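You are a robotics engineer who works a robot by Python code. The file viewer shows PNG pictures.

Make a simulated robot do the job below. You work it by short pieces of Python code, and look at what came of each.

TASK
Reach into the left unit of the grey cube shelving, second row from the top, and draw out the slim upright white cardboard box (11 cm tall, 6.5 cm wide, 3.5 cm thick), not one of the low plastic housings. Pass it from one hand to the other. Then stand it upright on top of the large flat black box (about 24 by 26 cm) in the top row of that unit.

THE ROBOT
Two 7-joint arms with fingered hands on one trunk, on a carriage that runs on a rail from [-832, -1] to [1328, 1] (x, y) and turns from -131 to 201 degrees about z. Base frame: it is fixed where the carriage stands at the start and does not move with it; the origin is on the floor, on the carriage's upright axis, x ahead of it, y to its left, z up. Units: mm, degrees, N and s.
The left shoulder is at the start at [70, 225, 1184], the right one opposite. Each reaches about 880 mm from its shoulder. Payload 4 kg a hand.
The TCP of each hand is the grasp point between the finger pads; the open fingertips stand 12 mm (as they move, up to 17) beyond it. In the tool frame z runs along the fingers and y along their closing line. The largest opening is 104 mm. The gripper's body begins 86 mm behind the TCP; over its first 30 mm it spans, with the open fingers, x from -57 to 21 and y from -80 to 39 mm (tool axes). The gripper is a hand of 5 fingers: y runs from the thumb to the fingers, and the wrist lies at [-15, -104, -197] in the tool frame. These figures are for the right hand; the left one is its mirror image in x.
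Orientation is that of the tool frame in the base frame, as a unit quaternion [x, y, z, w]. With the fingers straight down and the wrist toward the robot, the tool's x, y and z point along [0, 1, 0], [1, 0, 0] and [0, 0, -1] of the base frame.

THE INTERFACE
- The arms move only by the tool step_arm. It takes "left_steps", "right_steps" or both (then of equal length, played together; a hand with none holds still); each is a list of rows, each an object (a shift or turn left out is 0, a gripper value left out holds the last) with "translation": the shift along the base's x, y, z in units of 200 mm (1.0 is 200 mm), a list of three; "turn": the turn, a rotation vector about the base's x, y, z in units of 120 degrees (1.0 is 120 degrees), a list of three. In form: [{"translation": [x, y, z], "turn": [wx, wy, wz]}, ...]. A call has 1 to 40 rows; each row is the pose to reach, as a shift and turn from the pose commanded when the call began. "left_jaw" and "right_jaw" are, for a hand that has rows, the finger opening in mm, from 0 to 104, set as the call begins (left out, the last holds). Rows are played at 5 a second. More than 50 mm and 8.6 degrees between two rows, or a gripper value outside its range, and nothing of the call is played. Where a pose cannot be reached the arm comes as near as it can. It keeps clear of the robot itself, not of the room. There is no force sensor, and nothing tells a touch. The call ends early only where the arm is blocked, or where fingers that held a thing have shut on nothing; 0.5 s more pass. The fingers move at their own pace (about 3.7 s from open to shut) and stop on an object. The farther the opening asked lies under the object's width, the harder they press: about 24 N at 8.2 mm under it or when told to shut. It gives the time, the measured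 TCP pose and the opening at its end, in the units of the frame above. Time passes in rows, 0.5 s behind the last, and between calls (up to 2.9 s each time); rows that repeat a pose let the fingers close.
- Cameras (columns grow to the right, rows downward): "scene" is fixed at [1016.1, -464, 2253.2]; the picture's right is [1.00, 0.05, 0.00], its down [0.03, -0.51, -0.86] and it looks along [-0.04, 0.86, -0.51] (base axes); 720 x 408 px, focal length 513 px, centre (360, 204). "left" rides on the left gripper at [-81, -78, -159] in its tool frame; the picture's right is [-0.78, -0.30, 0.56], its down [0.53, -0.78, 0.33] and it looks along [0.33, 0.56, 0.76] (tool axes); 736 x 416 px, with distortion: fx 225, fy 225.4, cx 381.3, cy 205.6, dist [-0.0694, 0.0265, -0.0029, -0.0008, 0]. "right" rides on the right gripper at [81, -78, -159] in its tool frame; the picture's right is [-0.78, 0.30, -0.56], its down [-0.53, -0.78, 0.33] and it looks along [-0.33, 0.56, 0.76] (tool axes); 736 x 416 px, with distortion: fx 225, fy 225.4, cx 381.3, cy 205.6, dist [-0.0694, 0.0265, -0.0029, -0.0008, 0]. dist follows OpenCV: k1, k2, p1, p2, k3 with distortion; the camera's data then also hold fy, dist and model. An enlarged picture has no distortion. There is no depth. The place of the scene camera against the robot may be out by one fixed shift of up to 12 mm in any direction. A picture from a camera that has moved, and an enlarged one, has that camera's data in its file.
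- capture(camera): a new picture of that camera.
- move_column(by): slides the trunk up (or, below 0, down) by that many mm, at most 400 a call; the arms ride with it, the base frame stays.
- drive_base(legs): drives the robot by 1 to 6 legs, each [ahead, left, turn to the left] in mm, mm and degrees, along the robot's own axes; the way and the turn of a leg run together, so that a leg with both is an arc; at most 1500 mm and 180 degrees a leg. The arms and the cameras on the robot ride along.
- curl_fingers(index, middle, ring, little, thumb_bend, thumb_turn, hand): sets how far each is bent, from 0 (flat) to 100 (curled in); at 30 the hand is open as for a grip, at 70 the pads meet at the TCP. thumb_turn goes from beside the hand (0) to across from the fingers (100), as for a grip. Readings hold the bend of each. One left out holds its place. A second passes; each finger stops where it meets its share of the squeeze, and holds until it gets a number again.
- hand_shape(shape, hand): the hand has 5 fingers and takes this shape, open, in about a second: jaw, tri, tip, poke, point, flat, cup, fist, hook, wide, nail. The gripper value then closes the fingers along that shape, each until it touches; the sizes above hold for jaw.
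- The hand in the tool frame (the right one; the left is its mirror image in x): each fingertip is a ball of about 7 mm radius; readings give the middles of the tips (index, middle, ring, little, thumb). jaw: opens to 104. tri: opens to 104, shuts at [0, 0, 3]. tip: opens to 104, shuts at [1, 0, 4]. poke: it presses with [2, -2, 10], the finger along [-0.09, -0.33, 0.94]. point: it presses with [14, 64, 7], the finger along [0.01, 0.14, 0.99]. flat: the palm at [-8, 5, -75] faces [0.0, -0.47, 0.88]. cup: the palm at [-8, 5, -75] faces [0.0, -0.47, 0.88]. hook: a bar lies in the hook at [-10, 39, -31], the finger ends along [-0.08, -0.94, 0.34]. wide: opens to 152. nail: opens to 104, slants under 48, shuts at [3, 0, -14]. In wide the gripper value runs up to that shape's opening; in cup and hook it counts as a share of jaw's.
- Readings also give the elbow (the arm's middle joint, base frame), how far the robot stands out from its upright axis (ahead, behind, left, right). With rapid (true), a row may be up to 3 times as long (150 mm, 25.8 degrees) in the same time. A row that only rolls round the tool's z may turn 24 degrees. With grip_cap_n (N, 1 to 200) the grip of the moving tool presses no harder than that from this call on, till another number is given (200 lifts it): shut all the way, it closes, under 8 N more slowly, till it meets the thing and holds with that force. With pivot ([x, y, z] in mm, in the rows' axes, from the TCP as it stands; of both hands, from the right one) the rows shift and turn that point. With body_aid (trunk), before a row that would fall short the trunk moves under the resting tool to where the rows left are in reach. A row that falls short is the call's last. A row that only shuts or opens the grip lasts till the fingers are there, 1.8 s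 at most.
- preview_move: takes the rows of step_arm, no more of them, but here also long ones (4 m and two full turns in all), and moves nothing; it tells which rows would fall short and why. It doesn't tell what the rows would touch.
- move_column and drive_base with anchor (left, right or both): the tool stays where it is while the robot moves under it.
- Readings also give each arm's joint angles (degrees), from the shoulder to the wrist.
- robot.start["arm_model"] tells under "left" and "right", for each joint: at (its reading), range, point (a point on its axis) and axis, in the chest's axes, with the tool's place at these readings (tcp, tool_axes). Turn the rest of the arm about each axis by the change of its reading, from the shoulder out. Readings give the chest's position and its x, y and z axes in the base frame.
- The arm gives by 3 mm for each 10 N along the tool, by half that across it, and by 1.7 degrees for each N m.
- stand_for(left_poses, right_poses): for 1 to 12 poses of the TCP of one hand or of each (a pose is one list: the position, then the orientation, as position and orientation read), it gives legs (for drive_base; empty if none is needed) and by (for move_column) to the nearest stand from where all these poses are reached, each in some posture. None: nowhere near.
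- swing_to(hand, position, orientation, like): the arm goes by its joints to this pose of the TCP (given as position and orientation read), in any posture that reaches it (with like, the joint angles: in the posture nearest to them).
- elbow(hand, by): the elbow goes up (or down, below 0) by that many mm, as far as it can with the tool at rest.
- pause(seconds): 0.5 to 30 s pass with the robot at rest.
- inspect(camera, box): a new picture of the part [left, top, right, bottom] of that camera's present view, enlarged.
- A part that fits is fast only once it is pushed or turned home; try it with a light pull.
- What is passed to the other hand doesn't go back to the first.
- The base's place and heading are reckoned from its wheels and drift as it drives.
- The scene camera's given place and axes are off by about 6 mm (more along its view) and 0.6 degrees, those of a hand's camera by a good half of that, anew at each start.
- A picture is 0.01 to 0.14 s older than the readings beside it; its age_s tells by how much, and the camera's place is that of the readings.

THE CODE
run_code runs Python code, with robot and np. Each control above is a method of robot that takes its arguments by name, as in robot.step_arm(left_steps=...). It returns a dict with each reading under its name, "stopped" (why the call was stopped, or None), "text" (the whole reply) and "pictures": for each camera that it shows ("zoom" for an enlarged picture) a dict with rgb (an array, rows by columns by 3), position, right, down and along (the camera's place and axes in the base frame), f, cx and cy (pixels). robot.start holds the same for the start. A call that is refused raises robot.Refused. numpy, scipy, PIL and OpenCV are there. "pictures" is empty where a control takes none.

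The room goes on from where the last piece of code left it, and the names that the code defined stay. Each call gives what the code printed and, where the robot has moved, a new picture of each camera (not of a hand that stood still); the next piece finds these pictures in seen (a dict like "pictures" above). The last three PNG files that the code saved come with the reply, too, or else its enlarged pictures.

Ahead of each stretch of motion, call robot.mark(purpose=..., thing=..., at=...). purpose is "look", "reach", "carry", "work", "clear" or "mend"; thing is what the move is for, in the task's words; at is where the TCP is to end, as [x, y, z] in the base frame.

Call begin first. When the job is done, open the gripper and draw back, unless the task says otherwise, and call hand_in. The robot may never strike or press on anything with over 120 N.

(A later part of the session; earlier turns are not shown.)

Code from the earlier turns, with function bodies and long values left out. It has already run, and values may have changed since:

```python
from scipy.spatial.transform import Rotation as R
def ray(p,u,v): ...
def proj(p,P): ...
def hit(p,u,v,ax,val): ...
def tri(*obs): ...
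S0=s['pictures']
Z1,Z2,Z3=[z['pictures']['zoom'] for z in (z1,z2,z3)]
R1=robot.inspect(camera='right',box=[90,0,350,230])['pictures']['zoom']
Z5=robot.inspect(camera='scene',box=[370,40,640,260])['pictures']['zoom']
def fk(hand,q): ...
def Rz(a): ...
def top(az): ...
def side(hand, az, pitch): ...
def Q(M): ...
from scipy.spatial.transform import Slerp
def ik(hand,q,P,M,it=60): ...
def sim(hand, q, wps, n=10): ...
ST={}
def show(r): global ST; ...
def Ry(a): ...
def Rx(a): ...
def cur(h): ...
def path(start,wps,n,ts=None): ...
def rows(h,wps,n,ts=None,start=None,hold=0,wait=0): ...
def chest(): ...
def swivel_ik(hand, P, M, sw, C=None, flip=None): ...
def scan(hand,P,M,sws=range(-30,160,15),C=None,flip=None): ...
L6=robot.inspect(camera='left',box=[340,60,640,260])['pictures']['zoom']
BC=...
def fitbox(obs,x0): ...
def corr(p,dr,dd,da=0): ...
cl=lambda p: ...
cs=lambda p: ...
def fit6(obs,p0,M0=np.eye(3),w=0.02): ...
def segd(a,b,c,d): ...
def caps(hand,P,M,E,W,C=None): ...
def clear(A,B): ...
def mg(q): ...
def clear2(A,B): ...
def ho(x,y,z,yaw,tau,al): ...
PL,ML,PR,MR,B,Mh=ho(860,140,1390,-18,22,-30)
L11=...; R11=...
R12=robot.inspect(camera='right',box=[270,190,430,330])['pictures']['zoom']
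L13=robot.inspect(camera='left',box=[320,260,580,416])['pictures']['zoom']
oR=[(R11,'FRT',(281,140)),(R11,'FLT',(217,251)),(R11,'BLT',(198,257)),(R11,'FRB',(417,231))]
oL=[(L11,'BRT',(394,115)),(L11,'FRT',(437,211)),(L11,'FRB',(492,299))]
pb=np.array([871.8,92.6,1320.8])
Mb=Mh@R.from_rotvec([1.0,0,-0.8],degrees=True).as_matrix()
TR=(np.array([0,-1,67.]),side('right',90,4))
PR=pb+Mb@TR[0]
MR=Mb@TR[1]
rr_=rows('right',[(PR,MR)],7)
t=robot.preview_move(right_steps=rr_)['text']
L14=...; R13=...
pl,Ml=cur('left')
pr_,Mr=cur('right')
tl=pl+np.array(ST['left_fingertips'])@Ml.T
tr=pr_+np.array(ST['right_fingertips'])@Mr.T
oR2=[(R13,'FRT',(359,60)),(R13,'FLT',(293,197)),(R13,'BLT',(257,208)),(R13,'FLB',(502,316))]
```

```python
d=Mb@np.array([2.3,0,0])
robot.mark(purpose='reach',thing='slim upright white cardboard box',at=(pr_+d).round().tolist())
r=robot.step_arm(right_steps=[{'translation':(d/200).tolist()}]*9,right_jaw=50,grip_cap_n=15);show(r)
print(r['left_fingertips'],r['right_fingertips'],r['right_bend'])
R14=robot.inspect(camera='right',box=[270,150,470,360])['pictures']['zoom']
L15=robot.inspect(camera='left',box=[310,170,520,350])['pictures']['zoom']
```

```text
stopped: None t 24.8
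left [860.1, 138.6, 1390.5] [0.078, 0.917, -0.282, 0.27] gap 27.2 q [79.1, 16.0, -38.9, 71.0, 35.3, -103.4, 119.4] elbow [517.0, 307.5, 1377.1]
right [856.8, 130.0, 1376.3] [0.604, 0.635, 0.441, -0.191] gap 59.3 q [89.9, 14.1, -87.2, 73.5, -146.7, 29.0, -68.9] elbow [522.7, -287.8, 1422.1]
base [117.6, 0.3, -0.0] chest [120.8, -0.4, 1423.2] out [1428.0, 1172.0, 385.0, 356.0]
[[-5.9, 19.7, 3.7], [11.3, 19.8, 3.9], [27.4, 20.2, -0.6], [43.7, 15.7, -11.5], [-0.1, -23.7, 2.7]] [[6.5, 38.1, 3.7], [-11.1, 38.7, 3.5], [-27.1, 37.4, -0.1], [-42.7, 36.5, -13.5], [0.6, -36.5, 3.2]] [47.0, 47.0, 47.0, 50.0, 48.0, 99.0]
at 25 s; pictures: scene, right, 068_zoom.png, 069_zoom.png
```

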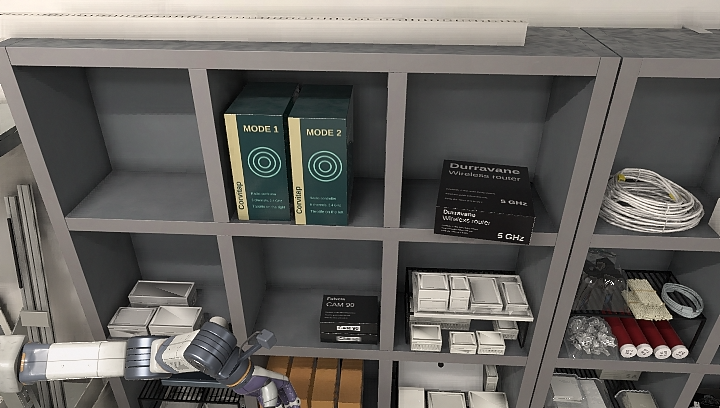

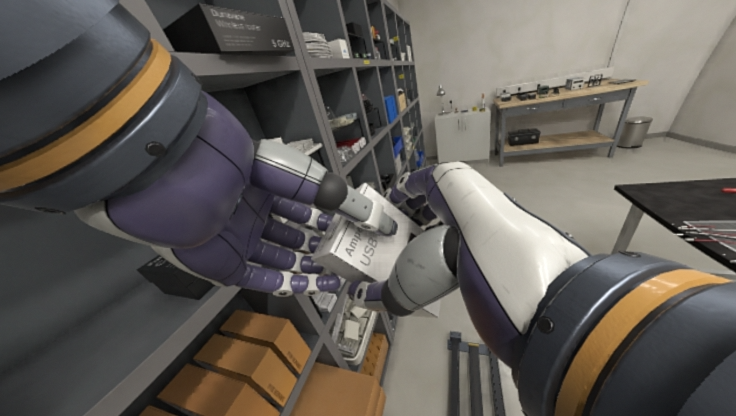

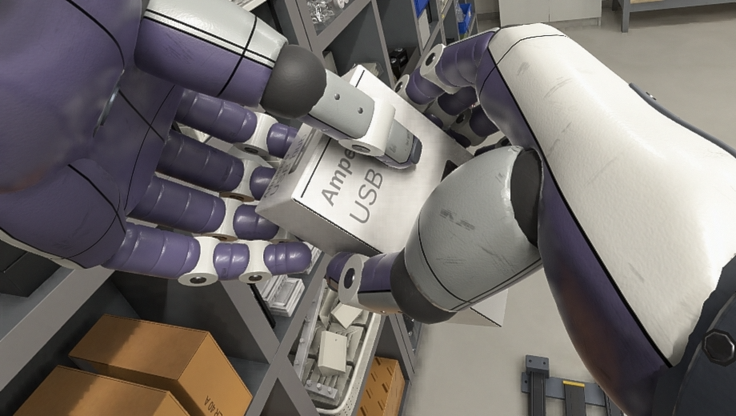

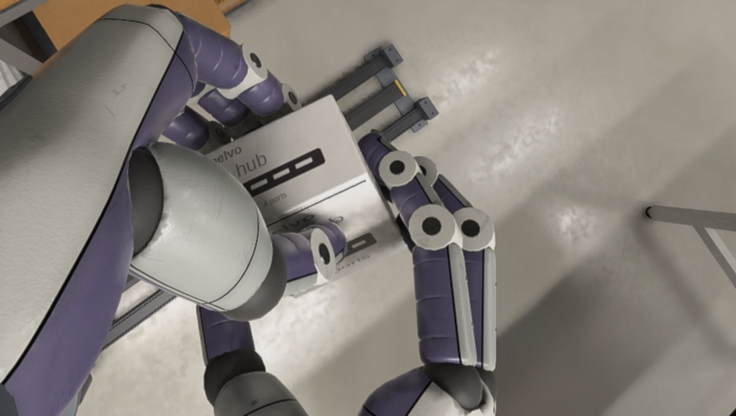

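```python
c0=np.array(ST['chest position'])
for bx,hd,az in ((880,60,90),(880,65,90),(900,65,95),(920,60,105)):
    C2=(np.array([bx,0,1423.]),Rz(hd))
    print('--',bx,hd,az,'rf',Rz(hd).T@(np.array([1275,400,1775])-C2[0]))
    scan('right',[1275,400,1775],side('right',az,4),(40,60,80,100),C2)
    scan('right',[1256,580,1745],side('right',az,4),(40,60,80,100),C2)
pl,Ml=cur('left')
print(Ml)
for P,M in (([370,70,-400],Ml),([340,90,-420],top(30)),([350,60,-400],top(0))):
    print('stow',P,np.degrees(R.from_matrix(M@Ml.T).magnitude()).round());scan('left',np.array(P,float),M,(0,15,30,45,60),(np.zeros(3),np.eye(3)))
# what juts out of the third row
Z11=robot.inspect(camera='scene',box=[380,340,520,408])['pictures']['zoom']
L16=robot.inspect(camera='left',box=[300,0,480,180])['pictures']['zoom']
L17=robot.inspect(camera='left',box=[0,100,280,280])['pictures']['zoom']
```

```text
-- 880 60 90 rf [ 543.91 -142.08  352.  ]
40 [ 100.   13.  -25.  104. -168.  113.  -65.] E [1333.  195. 1497.] W [1171.  202. 1774.] margin -4
60 [ 109.   26.  -41.  104. -151.  107.  -49.] E [1374.  131. 1537.] W [1171.  202. 1774.] margin 8
80 [ 122.   36.  -61.  104. -136.   98.  -36.] E [1388.   61. 1585.] W [1171.  202. 1774.] margin 17
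100 [ 141.   40.  -86.  104. -124.   85.  -25.] E [1372.   -6. 1636.] W [1171.  202. 1774.] margin 29
40 [ 96.  -2. -31.  77. 177.  89. -61.] E [1261.  249. 1474.] W [1152.  382. 1744.] margin -13
60 [ 103.    8.  -48.   77. -168.   88.  -48.] E [1301.  215. 1514.] W [1152.  382. 1744.] margin -4
80 [ 114.   14.  -66.   77. -153.   84.  -36.] E [1320.  176. 1564.] W [1152.  382. 1744.] margin 11
100 [ 126.   18.  -85.   77. -140.   77.  -25.] E [1316.  138. 1617.] W [1152.  382. 1744.] margin 24
-- 880 65 90 rf [ 529.457 -188.944  352.   ]
40 [ 101.   19.  -25.  107. -167.  116.  -65.] E [1340.  210. 1502.] W [1171.  202. 1774.] margin -3
60 [ 110.   32.  -42.  107. -149.  110.  -49.] E [1382.  143. 1540.] W [1171.  202. 1774.] margin 5
80 [ 126.   42.  -64.  107. -134.  100.  -35.] E [1395.   70. 1586.] W [1171.  202. 1774.] margin 15
100 [ 147.   45.  -91.  107. -122.   87.  -25.] E [1377.   -0. 1636.] W [1171.  202. 1774.] margin 23
40 [ 95.   4. -31.  82. 178.  93. -62.] E [1271.  267. 1469.] W [1152.  382. 1744.] margin -14
60 [ 103.   14.  -48.   82. -167.   91.  -48.] E [1312.  230. 1512.] W [1152.  382. 1744.] margin -3
80 [ 114.   21.  -67.   82. -152.   87.  -36.] E [1332.  188. 1563.] W [1152.  382. 1744.] margin 12
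100 [ 128.   24.  -88.   82. -139.   79.  -25.] E [1328.  146. 1619.] W [1152.  382. 1744.] margin 25
-- 900 65 95 rf [ 521.005 -170.818  352.   ]
40 [ 101.   19.  -25.  108. -162.  115.  -64.] E [1361.  209. 1504.] W [1188.  194. 1774.] margin 0
60 [ 111.   32.  -42.  108. -145.  108.  -48.] E [1402.  141. 1541.] W [1188.  194. 1774.] margin 7
80 [ 126.   42.  -63.  108. -131.   96.  -35.] E [1415.   66. 1587.] W [1188.  194. 1774.] margin 19
100 [ 148.   46.  -91.  108. -120.   83.  -26.] E [1398.   -6. 1636.] W [1188.  194. 1774.] margin 22
40 [  95.    5.  -31.   84. -178.   92.  -62.] E [1292.  266. 1468.] W [1169.  374. 1744.] margin -14
60 [ 103.   15.  -48.   84. -163.   89.  -49.] E [1335.  229. 1511.] W [1169.  374. 1744.] margin 1
80 [ 114.   22.  -66.   84. -149.   84.  -36.] E [1355.  185. 1563.] W [1169.  374. 1744.] margin 15
100 [ 128.   25.  -87.   84. -137.   76.  -25.] E [1352.  141. 1619.] W [1169.  374. 1744.] margin 27
-- 920 60 105 rf [ 523.91  -107.439  352.   ]
40 [ 101.   18.  -25.  106. -149.  106.  -60.] E [1393.  174. 1500.] W [1225.  182. 1774.] margin 9
60 [ 110.   31.  -42.  106. -135.   96.  -47.] E [1429.  104. 1539.] W [1225.  182. 1774.] margin 19
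80 [ 125.   41.  -64.  106. -124.   83.  -36.] E [1437.   31. 1586.] W [1225.  182. 1774.] margin 32
100 [ 146.   44.  -90.  106. -115.   69.  -28.] E [1415.  -37. 1636.] W [1225.  182. 1774.] margin 24
40 [  95.    2.  -31.   81. -167.   84.  -63.] E [1319.  240. 1470.] W [1206.  362. 1744.] margin -3
60 [ 103.   12.  -47.   81. -154.   79.  -50.] E [1359.  202. 1512.] W [1206.  362. 1744.] margin 10
80 [ 114.   19.  -66.   81. -142.   72.  -39.] E [1377.  159. 1564.] W [1206.  362. 1744.] margin 22
100 [ 127.   22.  -86.   81. -132.   63.  -28.] E [1372.  117. 1619.] W [1206.  362. 1744.] margin 32
[[-0.842  0.296  0.451]
 [-0.009  0.829 -0.56 ]
 [-0.539 -0.475 -0.695]]
stow [370, 70, -400] 0.0
0 [-15.  11. -37. 132. -22. -88. 125.] E [  -0.  280. -329.] W [ 237.   94. -221.] margin 12
15 [ -6.  21. -46. 132. -16. -93. 139.] E [  52.  335. -322.] W [ 237.   94. -221.] margin 12
30 [  6.  30. -58. 132. -10. -96. 152.] E [ 112.  378. -302.] W [ 237.   94. -221.] margin 12
45 [ 20.  35. -73. 132.  -3. -98. 166.] E [ 176.  405. -269.] W [ 237.   94. -221.] margin 6
60 [  37.   37.  -89.  132.    4.  -98. -180.] E [ 239.  414. -227.] W [ 237.   94. -221.] margin -8
stow [340, 90, -420] 67.0
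0 [  -9.    9.  -45.  127.  -36. -101.   64.] E [  31.  264. -336.] W [ 242.   51. -223.] margin 14
15 [   1.   17.  -54.  127.  -27. -108.   76.] E [  89.  311. -329.] W [ 242.   51. -223.] margin 7
30 [  13.   24.  -66.  127.  -16. -113.   90.] E [ 151.  346. -308.] W [ 242.   51. -223.] margin 2
45 [  27.   28.  -80.  127.   -4. -116.  105.] E [ 215.  366. -274.] W [ 242.   51. -223.] margin -1
60 [  42.   28.  -94.  127.    8. -115.  120.] E [ 275.  370. -230.] W [ 242.   51. -223.] margin 0
stow [350, 60, -400] 91.0
0 [-10.   9. -40. 132. -23. -88.  35.] E [  24.  265. -335.] W [ 246.   75. -203.] margin 12
15 [ -1.  18. -49. 132. -18. -93.  48.] E [  78.  318. -328.] W [ 246.   75. -203.] margin 12
30 [ 11.  26. -60. 132. -11. -97.  62.] E [ 138.  359. -306.] W [ 246.   75. -203.] margin 12
45 [ 25.  31. -74. 132.  -4. -98.  76.] E [ 201.  385. -271.] W [ 246.   75. -203.] margin 12
60 [ 40.  33. -89. 132.   4. -98.  90.] E [ 261.  394. -225.] W [ 246.   75. -203.] margin 12
at 25 s; pictures: 071_zoom.png, 072_zoom.png, 073_zoom.png
```

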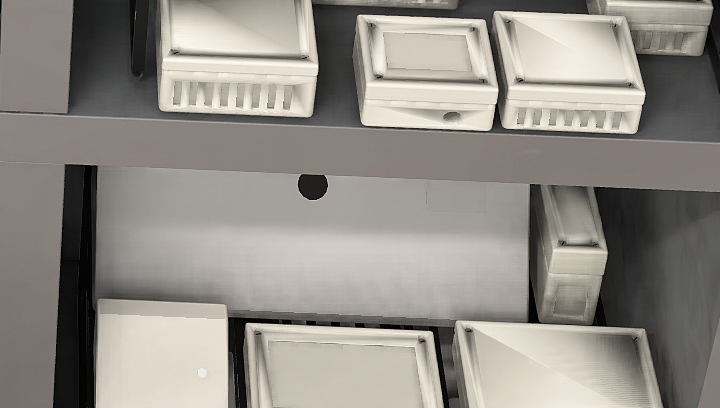

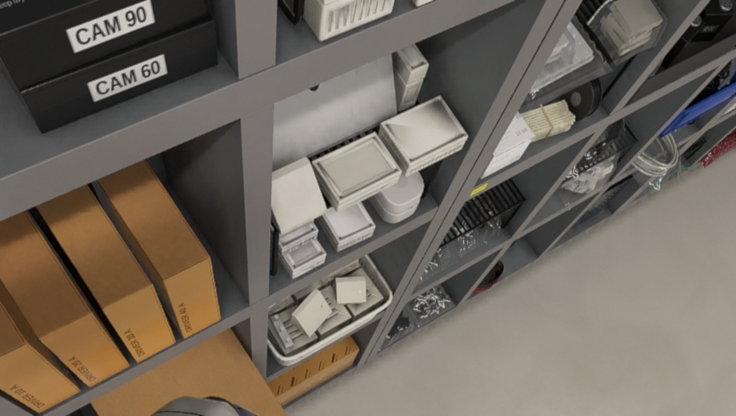

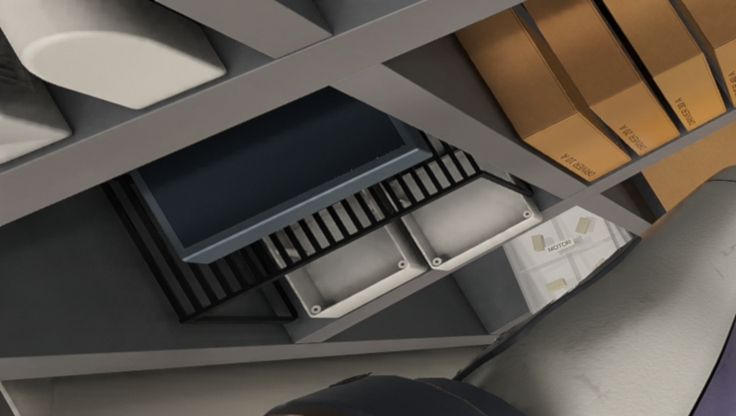

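```python
print(tri((L16,467,136),(L6,715,195)),tri((L16,338,203),(L6,502,284)),tri((L16,326,209),(L6,486,293)),'rack',tri((L17,183,320),(S0['scene'],139,399)),'blue',tri((L17,182,260),(Z3,319,364)))
BX,HD,AZ=930,60,108
Prf=Rz(HD).T@(np.array([1290,395,0.])-[BX,0,0]);PP0=np.array([c0[0]+Prf[0],Prf[1],1785]);MP0=side('right',AZ-HD,4)
print(PP0)
pl,Ml=cur('left');pr_,Mr=cur('right')
up=Mb[:,2];by=Mb[:,1]
wl=[(pl+up*58,Ml),(pl+up*62+by*30,Ml)]
wr=[(pr_-by*60-up*8+np.array([0,-25,0]),Mr),(np.array([780,-85,1540.]),Slerp([0,1],R.from_matrix([Mr,MP0]))(0.45).as_matrix()),(PP0,MP0)]
rl=rows('left',wl,6,wait=4,hold=18);rr_=rows('right',wr,20,wait=8)
for i in range(len(rl)):
    Pa=pl+200*np.array(rl[i]['translation']);A=R.from_rotvec(120*np.array(rl[i]['turn']),degrees=True).as_matrix()@Ml
    Pb=pr_+200*np.array(rr_[i]['translation']);Bm=R.from_rotvec(120*np.array(rr_[i]['turn']),degrees=True).as_matrix()@Mr
    l=swivel_ik('left',Pa,A,45);x=swivel_ik('right',Pb,Bm,85)
    print(i,Pa.round(),Pb.round(),l[0].round(),x[0].round(),clear2(caps('left',Pa,A,*l[1:]),caps('right',Pb,Bm,*x[1:])))
print(robot.preview_move(left_steps=rl,right_steps=rr_)['text'])
```

```text
(array([1415.9,  508.9,  963.1]), [1.8, 1.8]) (array([1200.1,  525.8,  923.8]), [1.5, 1.5]) (array([1173.6,  520.9,  932.3]), [1.0, 1.0]) rack (array([306.1, 517.7, 955.1]), [9.1, 9.1]) blue (array([ 383.2,  532.9, 1021.9]), [9.5, 9.5])
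[ 642.88  -114.269 1785.   ]
left rows 6 max step 20.5 mm 0.0 deg
right rows 20 max step 40.8 mm 5.1 deg
0 [ 860.  139. 1390.] [ 857.  130. 1376.] [  80.   17.  -41.   71.   37. -103.  120.] [  88.   14.  -85.   74. -147.   30.  -71.] (44, 'fore', 'cam')
1 [ 860.  139. 1390.] [ 857.  130. 1376.] [  80.   17.  -41.   71.   37. -103.  120.] [  88.   14.  -85.   74. -147.   30.  -71.] (44, 'fore', 'cam')
2 [ 860.  139. 1390.] [ 857.  130. 1376.] [  80.   17.  -41.   71.   37. -103.  120.] [  88.   14.  -85.   74. -147.   30.  -71.] (44, 'fore', 'cam')
3 [ 860.  139. 1390.] [ 857.  130. 1376.] [  80.   17.  -41.   71.   37. -103.  120.] [  88.   14.  -85.   74. -147.   30.  -71.] (44, 'fore', 'cam')
4 [ 856.  142. 1403.] [ 857.  130. 1376.] [  81.   17.  -41.   72.   38. -104.  120.] [  88.   14.  -85.   74. -147.   30.  -71.] (53, 'fore', 'cam')
5 [ 851.  149. 1422.] [ 857.  130. 1376.] [  83.   18.  -40.   72.   39. -105.  120.] [  88.   14.  -85.   74. -147.   30.  -71.] (69, 'fore', 'cam')
6 [ 848.  161. 1435.] [ 857.  130. 1376.] [  84.   19.  -40.   71.   40. -106.  119.] [  88.   14.  -85.   74. -147.   30.  -71.] (83, 'hand', 'cam')
7 [ 848.  174. 1437.] [ 857.  130. 1376.] [  84.   21.  -40.   71.   41. -106.  118.] [  88.   14.  -85.   74. -147.   30.  -71.] (97, 'hand', 'cam')
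8 [ 852.  189. 1432.] [ 855.  119. 1378.] [  84.   22.  -40.   71.   42. -105.  117.] [  88.   16.  -85.   75. -146.   30.  -72.] (115, 'fore', 'cam')
9 [ 855.  197. 1426.] [ 853.  103. 1381.] [  83.   23.  -40.   71.   42. -104.  116.] [  88.   18.  -84.   78. -145.   30.  -73.] (133, 'fore', 'cam')
10 [ 855.  197. 1426.] [ 849.   83. 1387.] [  83.   23.  -40.   71.   42. -104.  116.] [  89.   22.  -84.   80. -143.   30.  -74.] (150, 'fore', 'cam')
11 [ 855.  197. 1426.] [ 844.   59. 1395.] [  83.   23.  -40.   71.   42. -104.  116.] [  89.   25.  -84.   83. -141.   30.  -76.] (168, 'hand', 'thumb')
12 [ 855.  197. 1426.] [ 838.   35. 1407.] [  83.   23.  -40.   71.   42. -104.  116.] [  90.   29.  -83.   87. -138.   30.  -78.] (186, 'hand', 'thumb')
13 [ 855.  197. 1426.] [ 829.    8. 1424.] [  83.   23.  -40.   71.   42. -104.  116.] [  92.   34.  -83.   91. -137.   31.  -76.] (207, 'hand', 'thumb')
14 [ 855.  197. 1426.] [ 820.  -21. 1448.] [  83.   23.  -40.   71.   42. -104.  116.] [  93.   38.  -82.   95. -136.   32.  -72.] (228, 'hand', 'thumb')
15 [ 855.  197. 1426.] [ 808.  -48. 1476.] [  83.   23.  -40.   71.   42. -104.  116.] [  96.   43.  -82.   99. -137.   34.  -67.] (244, 'fore', 'thumb')
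16 [ 855.  197. 1426.] [ 795.  -71. 1506.] [  83.   23.  -40.   71.   42. -104.  116.] [  99.   46.  -82.  102. -137.   37.  -61.] (251, 'fore', 'thumb')
17 [ 855.  197. 1426.] [ 781.  -84. 1537.] [  83.   23.  -40.   71.   42. -104.  116.] [ 102.   48.  -82.  105. -136.   40.  -55.] (253, 'fore', 'thumb')
18 [ 855.  197. 1426.] [ 766.  -91. 1568.] [  83.   23.  -40.   71.   42. -104.  116.] [ 106.   50.  -81.  107. -135.   44.  -51.] (254, 'fore', 'thumb')
19 [ 855.  197. 1426.] [ 750.  -98. 1599.] [  83.   23.  -40.   71.   42. -104.  116.] [ 110.   50.  -81.  109. -133.   48.  -48.] (257, 'fore', 'thumb')
20 [ 855.  197. 1426.] [ 734. -103. 1630.] [  83.   23.  -40.   71.   42. -104.  116.] [ 114.   50.  -80.  110. -130.   52.  -45.] (263, 'fore', 'thumb')
21 [ 855.  197. 1426.] [ 717. -107. 1660.] [  83.   23.  -40.   71.   42. -104.  116.] [ 119.   50.  -80.  110. -127.   56.  -42.] (272, 'fore', 'thumb')
22 [ 855.  197. 1426.] [ 700. -110. 1689.] [  83.   23.  -40.   71.   42. -104.  116.] [ 122.   50.  -79.  110. -125.   60.  -40.] (282, 'fore', 'thumb')
23 [ 855.  197. 1426.] [ 684. -112. 1716.] [  83.   23.  -40.   71.   42. -104.  116.] [ 126.   49.  -78.  109. -122.   64.  -39.] (294, 'fore', 'thumb')
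24 [ 855.  197. 1426.] [ 670. -113. 1740.] [  83.   23.  -40.   71.   42. -104.  116.] [ 129.   47.  -76.  108. -120.   67.  -38.] (306, 'fore', 'thumb')
25 [ 855.  197. 1426.] [ 658. -114. 1760.] [  83.   23.  -40.   71.   42. -104.  116.] [ 131.   46.  -75.  107. -118.   70.  -37.] (317, 'fore', 'thumb')
26 [ 855.  197. 1426.] [ 649. -114. 1775.] [  83.   23.  -40.   71.   42. -104.  116.] [ 133.   45.  -74.  105. -117.   72.  -37.] (327, 'fore', 'thumb')
27 [ 855.  197. 1426.] [ 643. -114. 1785.] [  83.   23.  -40.   71.   42. -104.  116.] [ 134.   44.  -74.  105. -117.   74.  -37.] (333, 'fore', 'thumb')
every row is in reach
left fingertips at the last pose, as now bent (base frame): [[868.0, 213.0, 1417.0], [853.0, 213.0, 1408.0], [837.0, 215.0, 1402.0], [818.0, 218.0, 1404.0], [849.0, 177.0, 1436.0]]
right fingertips at the last pose, as now bent (base frame): [[675.0, -138.0, 1791.0], [674.0, -138.0, 1774.0], [670.0, -142.0, 1758.0], [660.0, -151.0, 1743.0], [618.0, -88.0, 1786.0]]
at 25 s; pictures: scene
```

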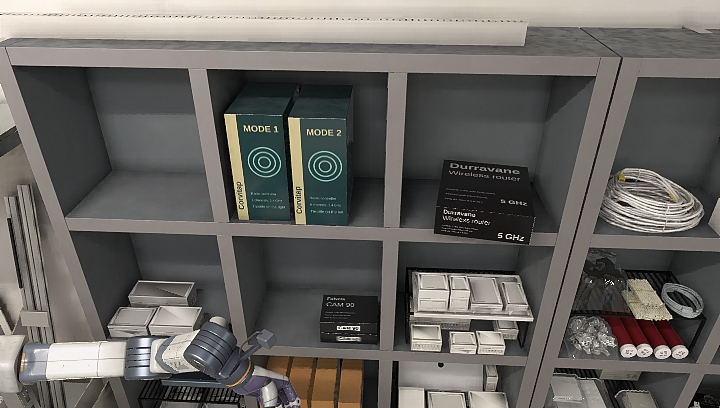

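```python
PU=pl+up*60
robot.mark(purpose='clear',thing='slim upright white cardboard box',at=PU.round().tolist())
r=robot.step_arm(left_steps=rows('left',[(PU,Ml)],5,wait=4),left_jaw=60);show(r)
print(r['right_fingertips'],r['right_bend'])
R15=robot.inspect(camera='right',box=[270,150,470,360])['pictures']['zoom']
L18=robot.inspect(camera='left',box=[310,170,520,350])['pictures']['zoom']
```

```text
left rows 5 max step 16.3 mm 0.0 deg
stopped: None t 27.8
left [848.1, 173.6, 1439.8] [0.076, 0.917, -0.282, 0.27] gap 60.9 q [83.3, 18.5, -36.1, 71.0, 37.3, -107.8, 116.0] elbow [518.8, 321.6, 1397.3]
right [856.9, 130.0, 1376.2] [0.605, 0.634, 0.441, -0.192] gap 59.1 q [89.8, 14.0, -87.2, 73.5, -146.8, 29.1, -68.8] elbow [522.7, -287.8, 1422.1]
base [117.6, 0.3, -0.0] chest [120.7, -0.3, 1423.2] out [1428.0, 1172.0, 400.0, 356.0]
[[6.5, 38.1, 3.7], [-11.1, 38.7, 3.5], [-27.0, 38.3, 0.0], [-42.3, 36.9, -12.0], [0.0, -37.6, 2.9]] [46.0, 46.0, 47.0, 49.0, 48.0, 100.0]
at 28 s; pictures: scene, left, 077_zoom.png, 078_zoom.png
```

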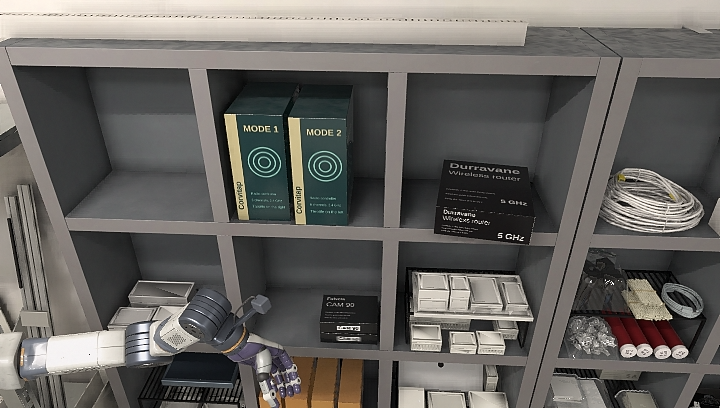

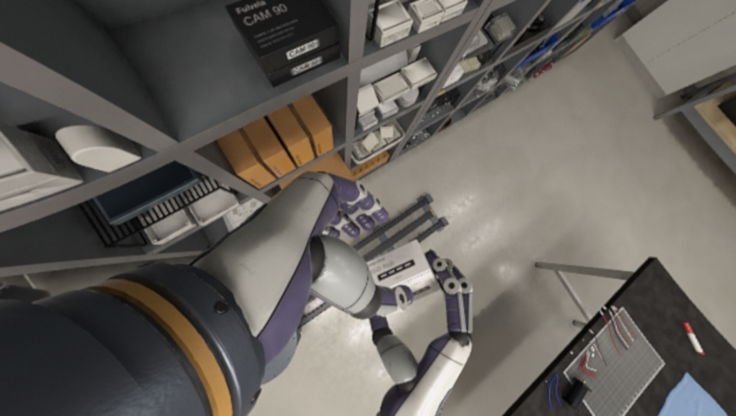

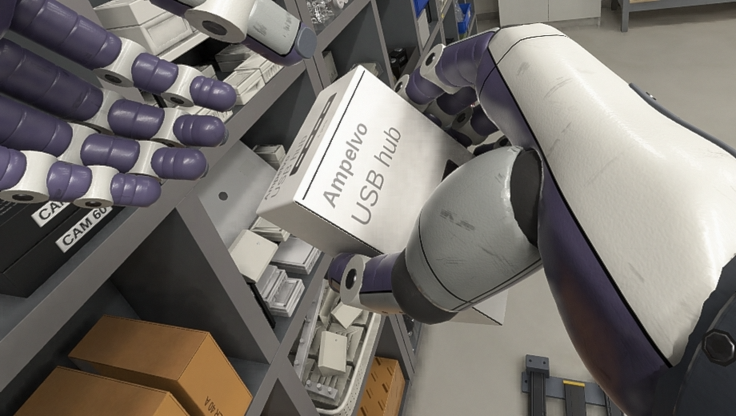

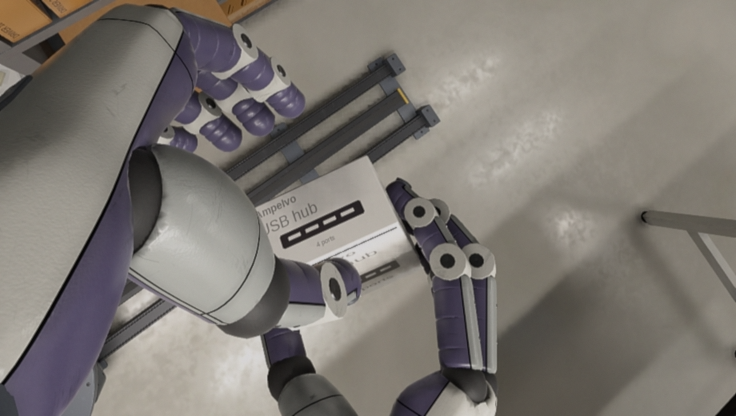

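```python
pr_,Mr=cur('right')
o15=[(R15,'FRT',(360,65)),(R15,'FLT',(293,200)),(R15,'BLT',(256,212)),(R15,'BRT',(320,93)),(R15,'FLB',(502,324))]
pb3,Mb3=fit6(o15,pb,Mb)
BinR=(Mr.T@(pb3-pr_),Mr.T@Mb3)
print('TCP in box',Mb3.T@(pr_-pb3),'tool in box',Mb3.T@Mr,R.from_matrix(Mb3.T@Mr@TR[1].T).as_rotvec(degrees=True))
MP0=Rz(AZ-HD-90)@BinR[1].T
wr=[(pr_-by*60-up*8+np.array([0,-25,0]),Mr),(np.array([780,-85,1540.]),Slerp([0,1],R.from_matrix([Mr,MP0]))(0.45).as_matrix()),(PP0,MP0)]
rr_=rows('right',wr,20)
t=robot.preview_move(right_steps=rr_)['text'];print(t)
if t.startswith('every row'):
    robot.mark(purpose='carry',thing='slim upright white cardboard box',at=PP0.round().tolist())
    r=robot.step_arm(right_steps=rr_);show(r)
# offline: left arm's way to its tucked pose
c0=np.array(ST['chest position'])
PS=c0+[345,70,-400];MS=top(15)
qs=swivel_ik('left',PS,MS,15)[0];print(qs)
q0=np.array(ST['left_joint angles'])
for u in np.linspace(0,1,9):
    p,M,pts,_=fk('left',q0+(qs-q0)*u);print((p+c0).round(),(pts[3]+c0).round(),(pts[5]+c0).round())
```

```text
fit [ 871.3   93.1 1320.2   -0.8    1.5   -0.9] res [-0.2  0.   0.1 -0.2 -0.1  0.4  0.4 -0.2 -0.1 -0. ]
TCP in box [-1.08  -1.671 68.566] tool in box [[-0.02   1.     0.005]
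 [ 0.048 -0.004  0.999]
 [ 0.999  0.02  -0.048]] [ 1.237 -1.153 -0.192]
right rows 20 max step 40.8 mm 5.1 deg
every row is in reach
right fingertips at the last pose, as now bent (base frame): [[675.0, -138.0, 1792.0], [674.0, -139.0, 1775.0], [671.0, -142.0, 1759.0], [662.0, -151.0, 1745.0], [618.0, -88.0, 1784.0]]
stopped: None t 32.3
left [848.4, 173.4, 1439.8] [0.076, 0.917, -0.282, 0.27] gap 60.9 q [83.4, 18.5, -36.1, 70.8, 37.2, -107.7, 116.0] elbow [518.5, 319.8, 1401.2]
right [642.6, -116.2, 1784.1] [0.659, 0.3, 0.635, -0.271] gap 57.2 q [126.2, 43.1, -64.6, 105.6, -122.2, 77.8, -38.7] elbow [395.7, -444.4, 1584.8]
base [117.6, 0.3, -0.0] chest [120.6, -0.4, 1422.8] out [1428.0, 1172.0, 399.0, 520.0]
[   1.38    17.321  -53.258  130.477  -23.86  -102.771   62.334]
[ 849.  172. 1440.] [ 516.  321. 1401.] [ 716.  196. 1619.]
[ 838.  162. 1350.] [ 508.  320. 1343.] [ 713.  165. 1535.]
[ 813.  149. 1266.] [ 489.  319. 1287.] [ 693.  137. 1454.]
[ 774.  135. 1191.] [ 460.  317. 1236.] [ 658.  112. 1382.]
[ 723.  119. 1129.] [ 422.  316. 1190.] [ 610.   91. 1320.]
[ 664.  103. 1080.] [ 377.  314. 1152.] [ 553.   74. 1272.]
[ 599.   89. 1045.] [ 325.  313. 1123.] [ 489.   63. 1239.]
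[ 531.   77. 1027.] [ 269.  312. 1103.] [ 424.   57. 1222.]
[ 466.   70. 1023.] [ 211.  311. 1094.] [ 361.   57. 1220.]
at 32 s; pictures: scene, right
```

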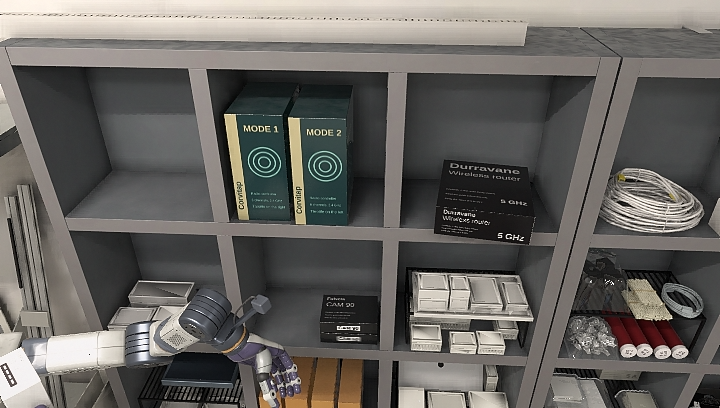

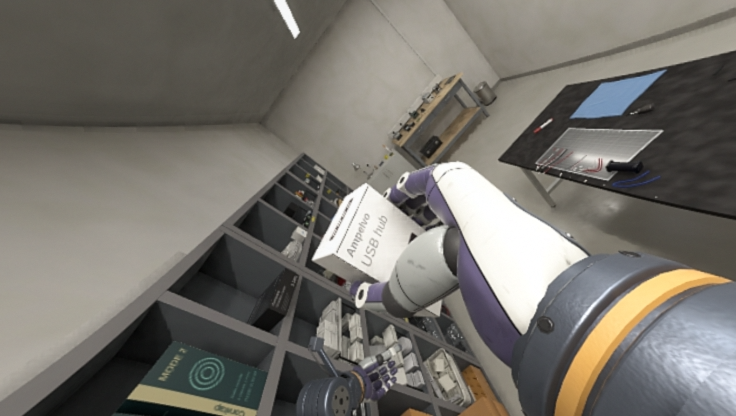

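```python
print(ST['right_fingertips'],ST['right_bend'])
R16=robot.inspect(camera='right',box=[270,150,470,360])['pictures']['zoom']
Z12=robot.inspect(camera='scene',box=[0,330,120,408])['pictures']['zoom']
```

```text
[[5.3, 36.6, 4.7], [-11.1, 38.7, 3.5], [-27.9, 36.9, 0.3], [-42.8, 37.1, -11.7], [0.0, -37.6, 2.9]] [47.0, 47.0, 47.0, 49.0, 51.0, 100.0]
at 32 s; pictures: 083_zoom.png, 084_zoom.png
```

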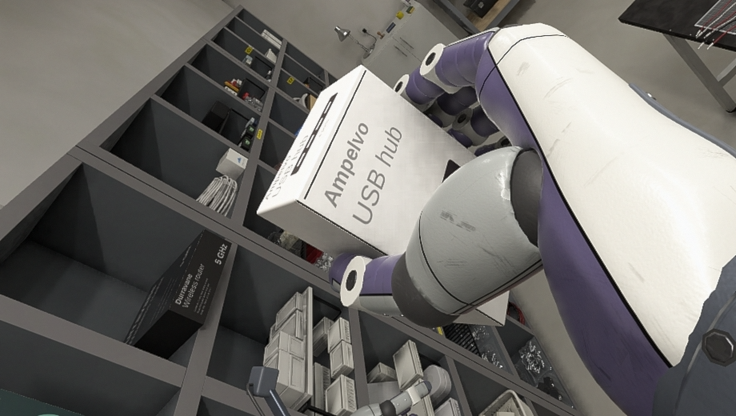

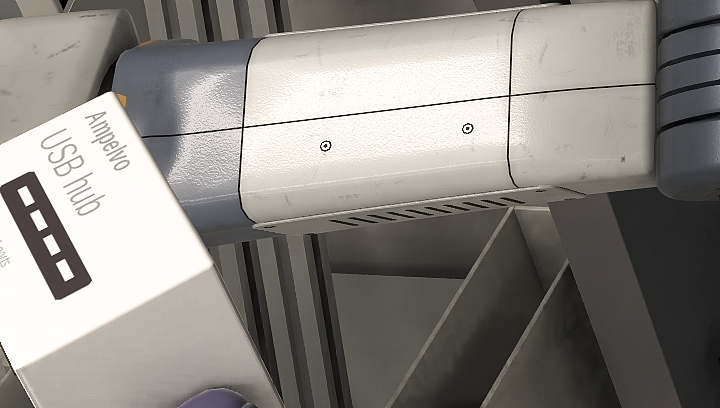

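```python
PS=c0+[378,70,-385];MS=top(15)
qs,E,W=swivel_ik('left',PS,MS,15);print(qs,E-c0,W-c0)
robot.mark(purpose='clear',thing='slim upright white cardboard box',at=PS.round().tolist())
r=robot.swing_to(hand='left',position=PS.tolist(),orientation=Q(MS),like=qs.round(1).tolist());show(r)
c0=np.array(ST['chest position']);pl,Ml=cur('left')
pts=np.vstack([pl+np.array(ST['left_fingertips'])@Ml.T,ST['left_elbow']])-c0
print('max y in the turn',np.max([(pts@Rz(h).T)[:,1] for h in range(0,64,3)],0))
```

```text
[   4.123   13.643  -48.03   128.463  -21.536 -103.241   56.814] [ 107.345  290.748 -332.088] [ 273.275   57.468 -187.7  ]
stopped: None t 35.7
left [499.0, 69.8, 1038.5] [0.608, 0.794, 0.0, -0.002] gap 60.9 q [2.8, 12.2, -46.7, 128.3, -22.8, -102.7, 54.8] elbow [220.2, 281.9, 1087.5]
right [643.2, -116.8, 1784.7] [0.659, 0.3, 0.635, -0.271] gap 57.9 q [126.1, 43.2, -64.6, 105.8, -122.3, 77.7, -38.6] elbow [396.5, -443.9, 1583.6]
base [117.6, 0.3, -0.0] chest [120.3, -0.4, 1421.7] out [1428.0, 1172.0, 359.0, 521.0]
max y in the turn [404.97  408.51  410.926 417.087 331.378 299.354]
at 36 s; pictures: scene, left
```

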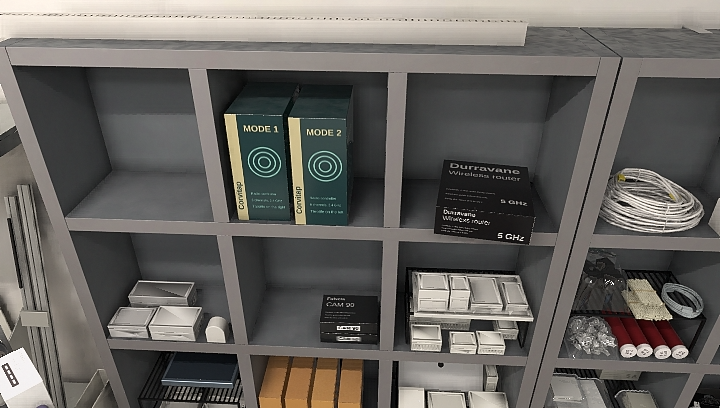

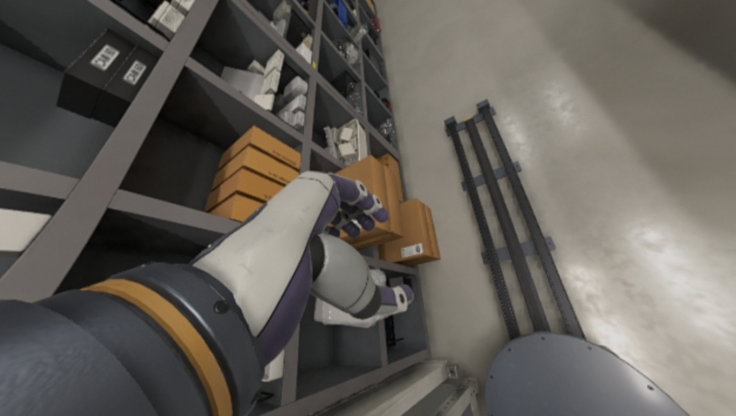

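```python
pL=seen['left']
k1=tri((pL,402,236),(R1,371,347));k2=tri((pL,439,257),(R1,363,397));print(k1,k2)
print([hit(pL,u,v,2,150).round() for u,v in ((486,385),(500,348),(550,331),(620,350),(680,400))])
if min(k1[0][1],k2[0][1])>290:
    robot.mark(purpose='carry',thing='slim upright white cardboard box',at=[1290,395,1785])
    r=robot.drive_base(legs=[[810,0,0],[0,0,60]]);show(r);print(r['text'][:300])
```

```text
(array([777.6, 405.5, 335. ]), [12.3, 12.3]) (array([ 764.6,  425.9, -169.8]), [13.9, 13.9])
[array([173., 232., 150.]), array([292., 150., 150.]), array([338., -28., 150.]), array([ 281., -185.,  150.]), array([ 183., -241.,  150.])]
stopped: None t 42.9
left [1074.3, 359.5, 1037.3] [0.142, 0.99, -0.002, -0.003] gap 60.9 q [2.8, 12.2, -46.6, 128.3, -22.7, -102.8, 54.8] elbow [747.1, 231.8, 1089.0]
right [1308.3, 385.4, 1785.5] [0.428, 0.584, 0.421, -0.546] gap 58.5 q [126.1, 43.1, -64.6, 105.8, -122.3, 77.7, -38.6] elbow [1458.4, 5.3, 1583.4]
base [934.9, -2.3, 58.7] chest [938.3, -0.2, 1423.2] out [565.0, 1145.0, 1762.0, 588.0]
t: 42.9
left_position: [1074.3, 359.5, 1037.3]
left_orientation: [0.142, 0.99, -0.002, -0.003]
left_finger_gap: 60.9
left_shape: jaw
left_bend: [47.0, 47.0, 47.0, 47.0, 47.0, 100.0]
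left_fingertips: [[-5.4, 37.6, 3.7], [11.8, 37.6, 4.9], [27.3, 36.8, 1.4], [41.9, 40.0, -12.0], [-0.2, -38.7, 2.8]]
le
at 43 s; pictures: scene, right, left
```

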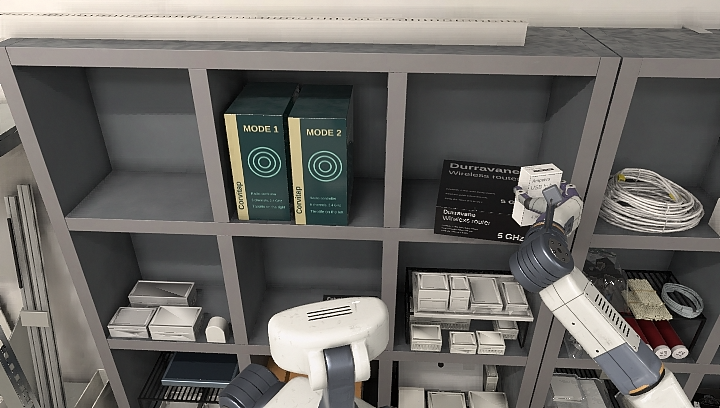

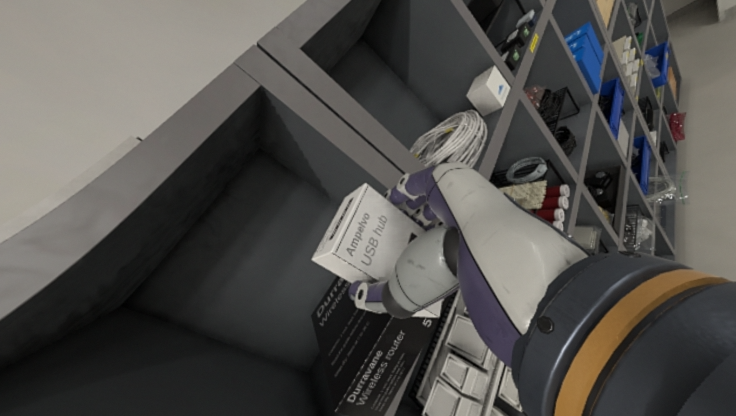

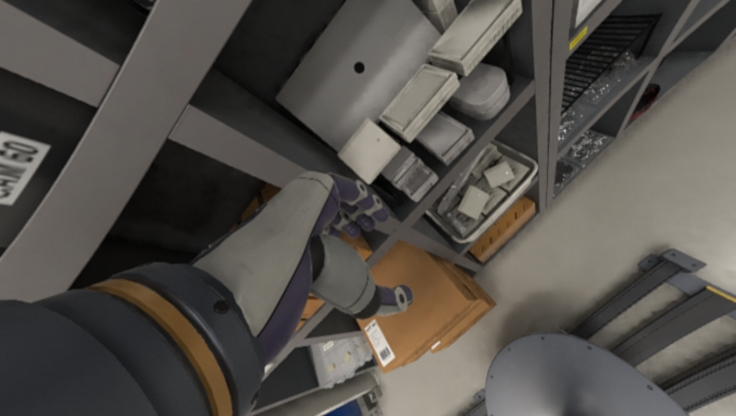

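```python
R17=robot.inspect(camera='right',box=[280,260,480,416])['pictures']['zoom']
R18=robot.inspect(camera='right',box=[270,150,470,360])['pictures']['zoom']
Z13=robot.inspect(camera='scene',box=[420,148,600,252])['pictures']['zoom']
RP=seen['right']
pr_,Mr=cur('right');PRE=(pr_.copy(),Mr.copy())
pbx=pr_+Mr@BinR[0];Mbx=Mr@BinR[1]
print(pbx,Mbx)
for k in BC: print(k,proj(Z13,pbx+Mbx@BC[k]).round(),proj(R18,pbx+Mbx@BC[k]).round())
RT=np.array([[1133.4,499.5,1675],[1337.9,468.2,1675],[1374.9,701.9,1675],[1170.7,736,1675]])
print(proj(R17,RT).round(),proj(RP,[[1411,510,1964]]))
```

```text
[1309.161  387.34  1716.938] [[ 0.959 -0.282 -0.004]
 [ 0.282  0.959 -0.   ]
 [ 0.004 -0.001  1.   ]]
FLB [[411. 312.]] [[505. 324.]]
FLT [[450. 110.]] [[294. 199.]]
FRB [[532. 295.]] [[525. 191.]]
FRT [[578.  94.]] [[361.  63.]]
BLB [[376. 275.]] [[449. 320.]]
BLT [[411.  76.]] [[257. 212.]]
BRB [[494. 258.]] [[475. 202.]]
BRT [[536.  61.]] [[322.  91.]]
[[255. 382.]
 [469.   9.]
 [328. -62.]
 [197. 138.]] [[262.703  91.138]]
at 43 s; pictures: 089_zoom.png, 090_zoom.png, 091_zoom.png
```

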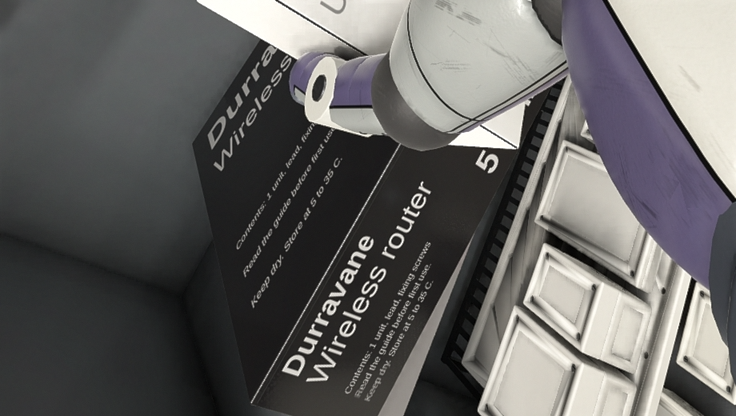

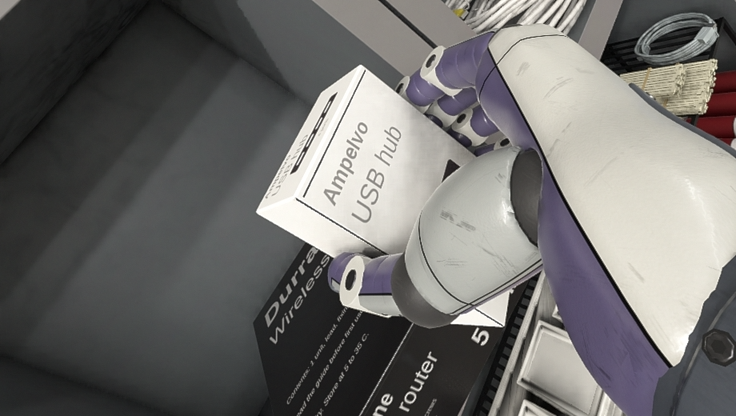

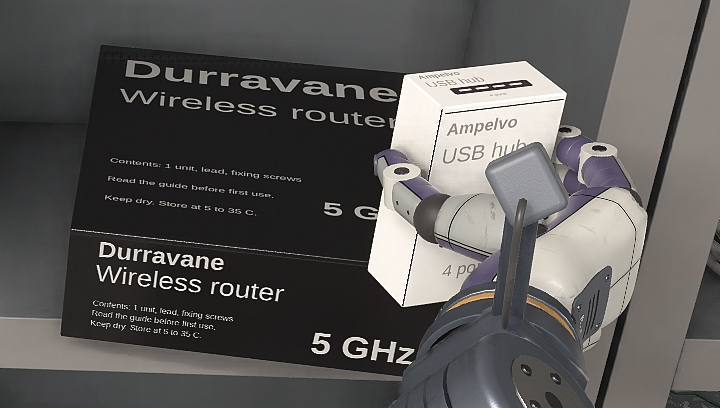

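```python
Z13c=corr(Z13,-4.5,-1.5)
a=tri((Z13c,71,230),(R17,251,404));b=tri((Z13c,101,45),(R17,192,143));print(a,b)
print('ceiling corner',tri((corr(Z5,-4.5,-1.5),529,67),(RP,261,85)))
zt=1672
RT=np.array([hit(corr(Z2,-4.5,-1.5),u,v,2,zt) for u,v in ((161,229),(527,267),(499,83),(189,54))]);print(RT,RT.mean(0))
print([hit(R17,u,v,2,zt) for u,v in ((251,404),(192,143))])
TG=np.array([RT.mean(0)[0]-4,RT.mean(0)[1]-22,1768.]);print(TG)
scan('right',TG,Mr,(60,80,100))
rr_=rows('right',[(pr_+(TG-pr_)*[0.6,0.6,0.25],Mr),(TG,Mr)],12)
t=robot.preview_move(right_steps=rr_)['text'];print(t)
if t.startswith('every row') and abs(a[0][2]-zt)<12:
    robot.mark(purpose='carry',thing='slim upright white cardboard box',at=[round(TG[0]),round(TG[1]),1740])
    r=robot.step_arm(right_steps=rr_);show(r)
    R19=robot.inspect(camera='right',box=[220,240,500,416])['pictures']['zoom']
    R20=robot.inspect(camera='right',box=[270,150,470,360])['pictures']['zoom']
    Z14=robot.inspect(camera='scene',box=[400,120,600,250])['pictures']['zoom']
```

```text
(array([1135.5,  479.3, 1685.9]), [0.1, 0.1]) (array([1171.7,  706.3, 1687.8]), [0.2, 0.2])
ceiling corner (array([1411.2,  499.1, 1966.3]), [0.4, 0.4])
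[[1138.295  501.864 1672.   ]
 [1343.353  470.413 1672.   ]
 [1380.543  704.778 1672.   ]
 [1175.717  739.002 1672.   ]] [1259.477  604.014 1672.   ]
[array([1125.026,  499.202, 1672.   ]), array([1162.855,  747.964, 1672.   ])]
[1255.477  582.014 1768.   ]
60 [ 105.    7.  -46.   77. -155.   77.  -52.] E [1359.  204. 1525.] W [1211.  363. 1760.] margin 9
80 [ 115.   14.  -64.   77. -143.   70.  -40.] E [1378.  163. 1573.] W [1211.  363. 1760.] margin 21
100 [ 127.   17.  -84.   77. -132.   62.  -30.] E [1374.  122. 1625.] W [1211.  363. 1760.] margin 32
right rows 12 max step 23.2 mm 0.0 deg
every row is in reach
right fingertips at the last pose, as now bent (base frame): [[1290.0, 598.0, 1773.0], [1291.0, 597.0, 1757.0], [1292.0, 593.0, 1740.0], [1295.0, 581.0, 1727.0], [1219.0, 576.0, 1766.0]]
at 43 s; pictures: scene
```

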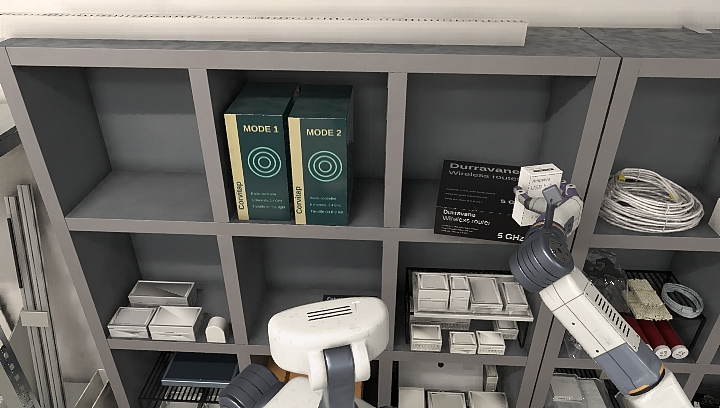

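```python
TG=np.array([1253,570,1781.])
rr_=rows('right',[(TG,Mr)],11)
t=robot.preview_move(right_steps=rr_)['text'];print(t)
if t.startswith('every row'):
    robot.mark(purpose='carry',thing='slim upright white cardboard box',at=[1253,570,1750])
    r=robot.step_arm(right_steps=rr_);show(r)
    R19=robot.inspect(camera='right',box=[220,240,500,416])['pictures']['zoom']
    R20=robot.inspect(camera='right',box=[270,150,470,360])['pictures']['zoom']
    Z14=robot.inspect(camera='scene',box=[400,120,600,250])['pictures']['zoom']
```

```text
right rows 11 max step 24.0 mm 0.0 deg
every row is in reach
right fingertips at the last pose, as now bent (base frame): [[1288.0, 586.0, 1786.0], [1288.0, 585.0, 1770.0], [1289.0, 581.0, 1753.0], [1293.0, 569.0, 1740.0], [1216.0, 564.0, 1779.0]]
stopped: None t 45.6
left [1074.0, 359.9, 1037.3] [0.142, 0.99, -0.002, -0.002] gap 60.9 q [2.9, 12.2, -46.6, 128.3, -22.7, -102.8, 54.8] elbow [747.1, 231.8, 1089.0]
right [1251.9, 571.6, 1779.2] [0.428, 0.584, 0.421, -0.546] gap 58.6 q [122.1, 16.6, -72.5, 77.7, -136.3, 67.7, -36.1] elbow [1376.6, 139.2, 1604.3]
base [934.9, -2.3, 58.7] chest [938.0, 0.3, 1423.2] out [694.0, 1145.0, 1762.0, 588.0]
at 46 s; pictures: scene, right, 096_zoom.png, 097_zoom.png, 098_zoom.png
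```

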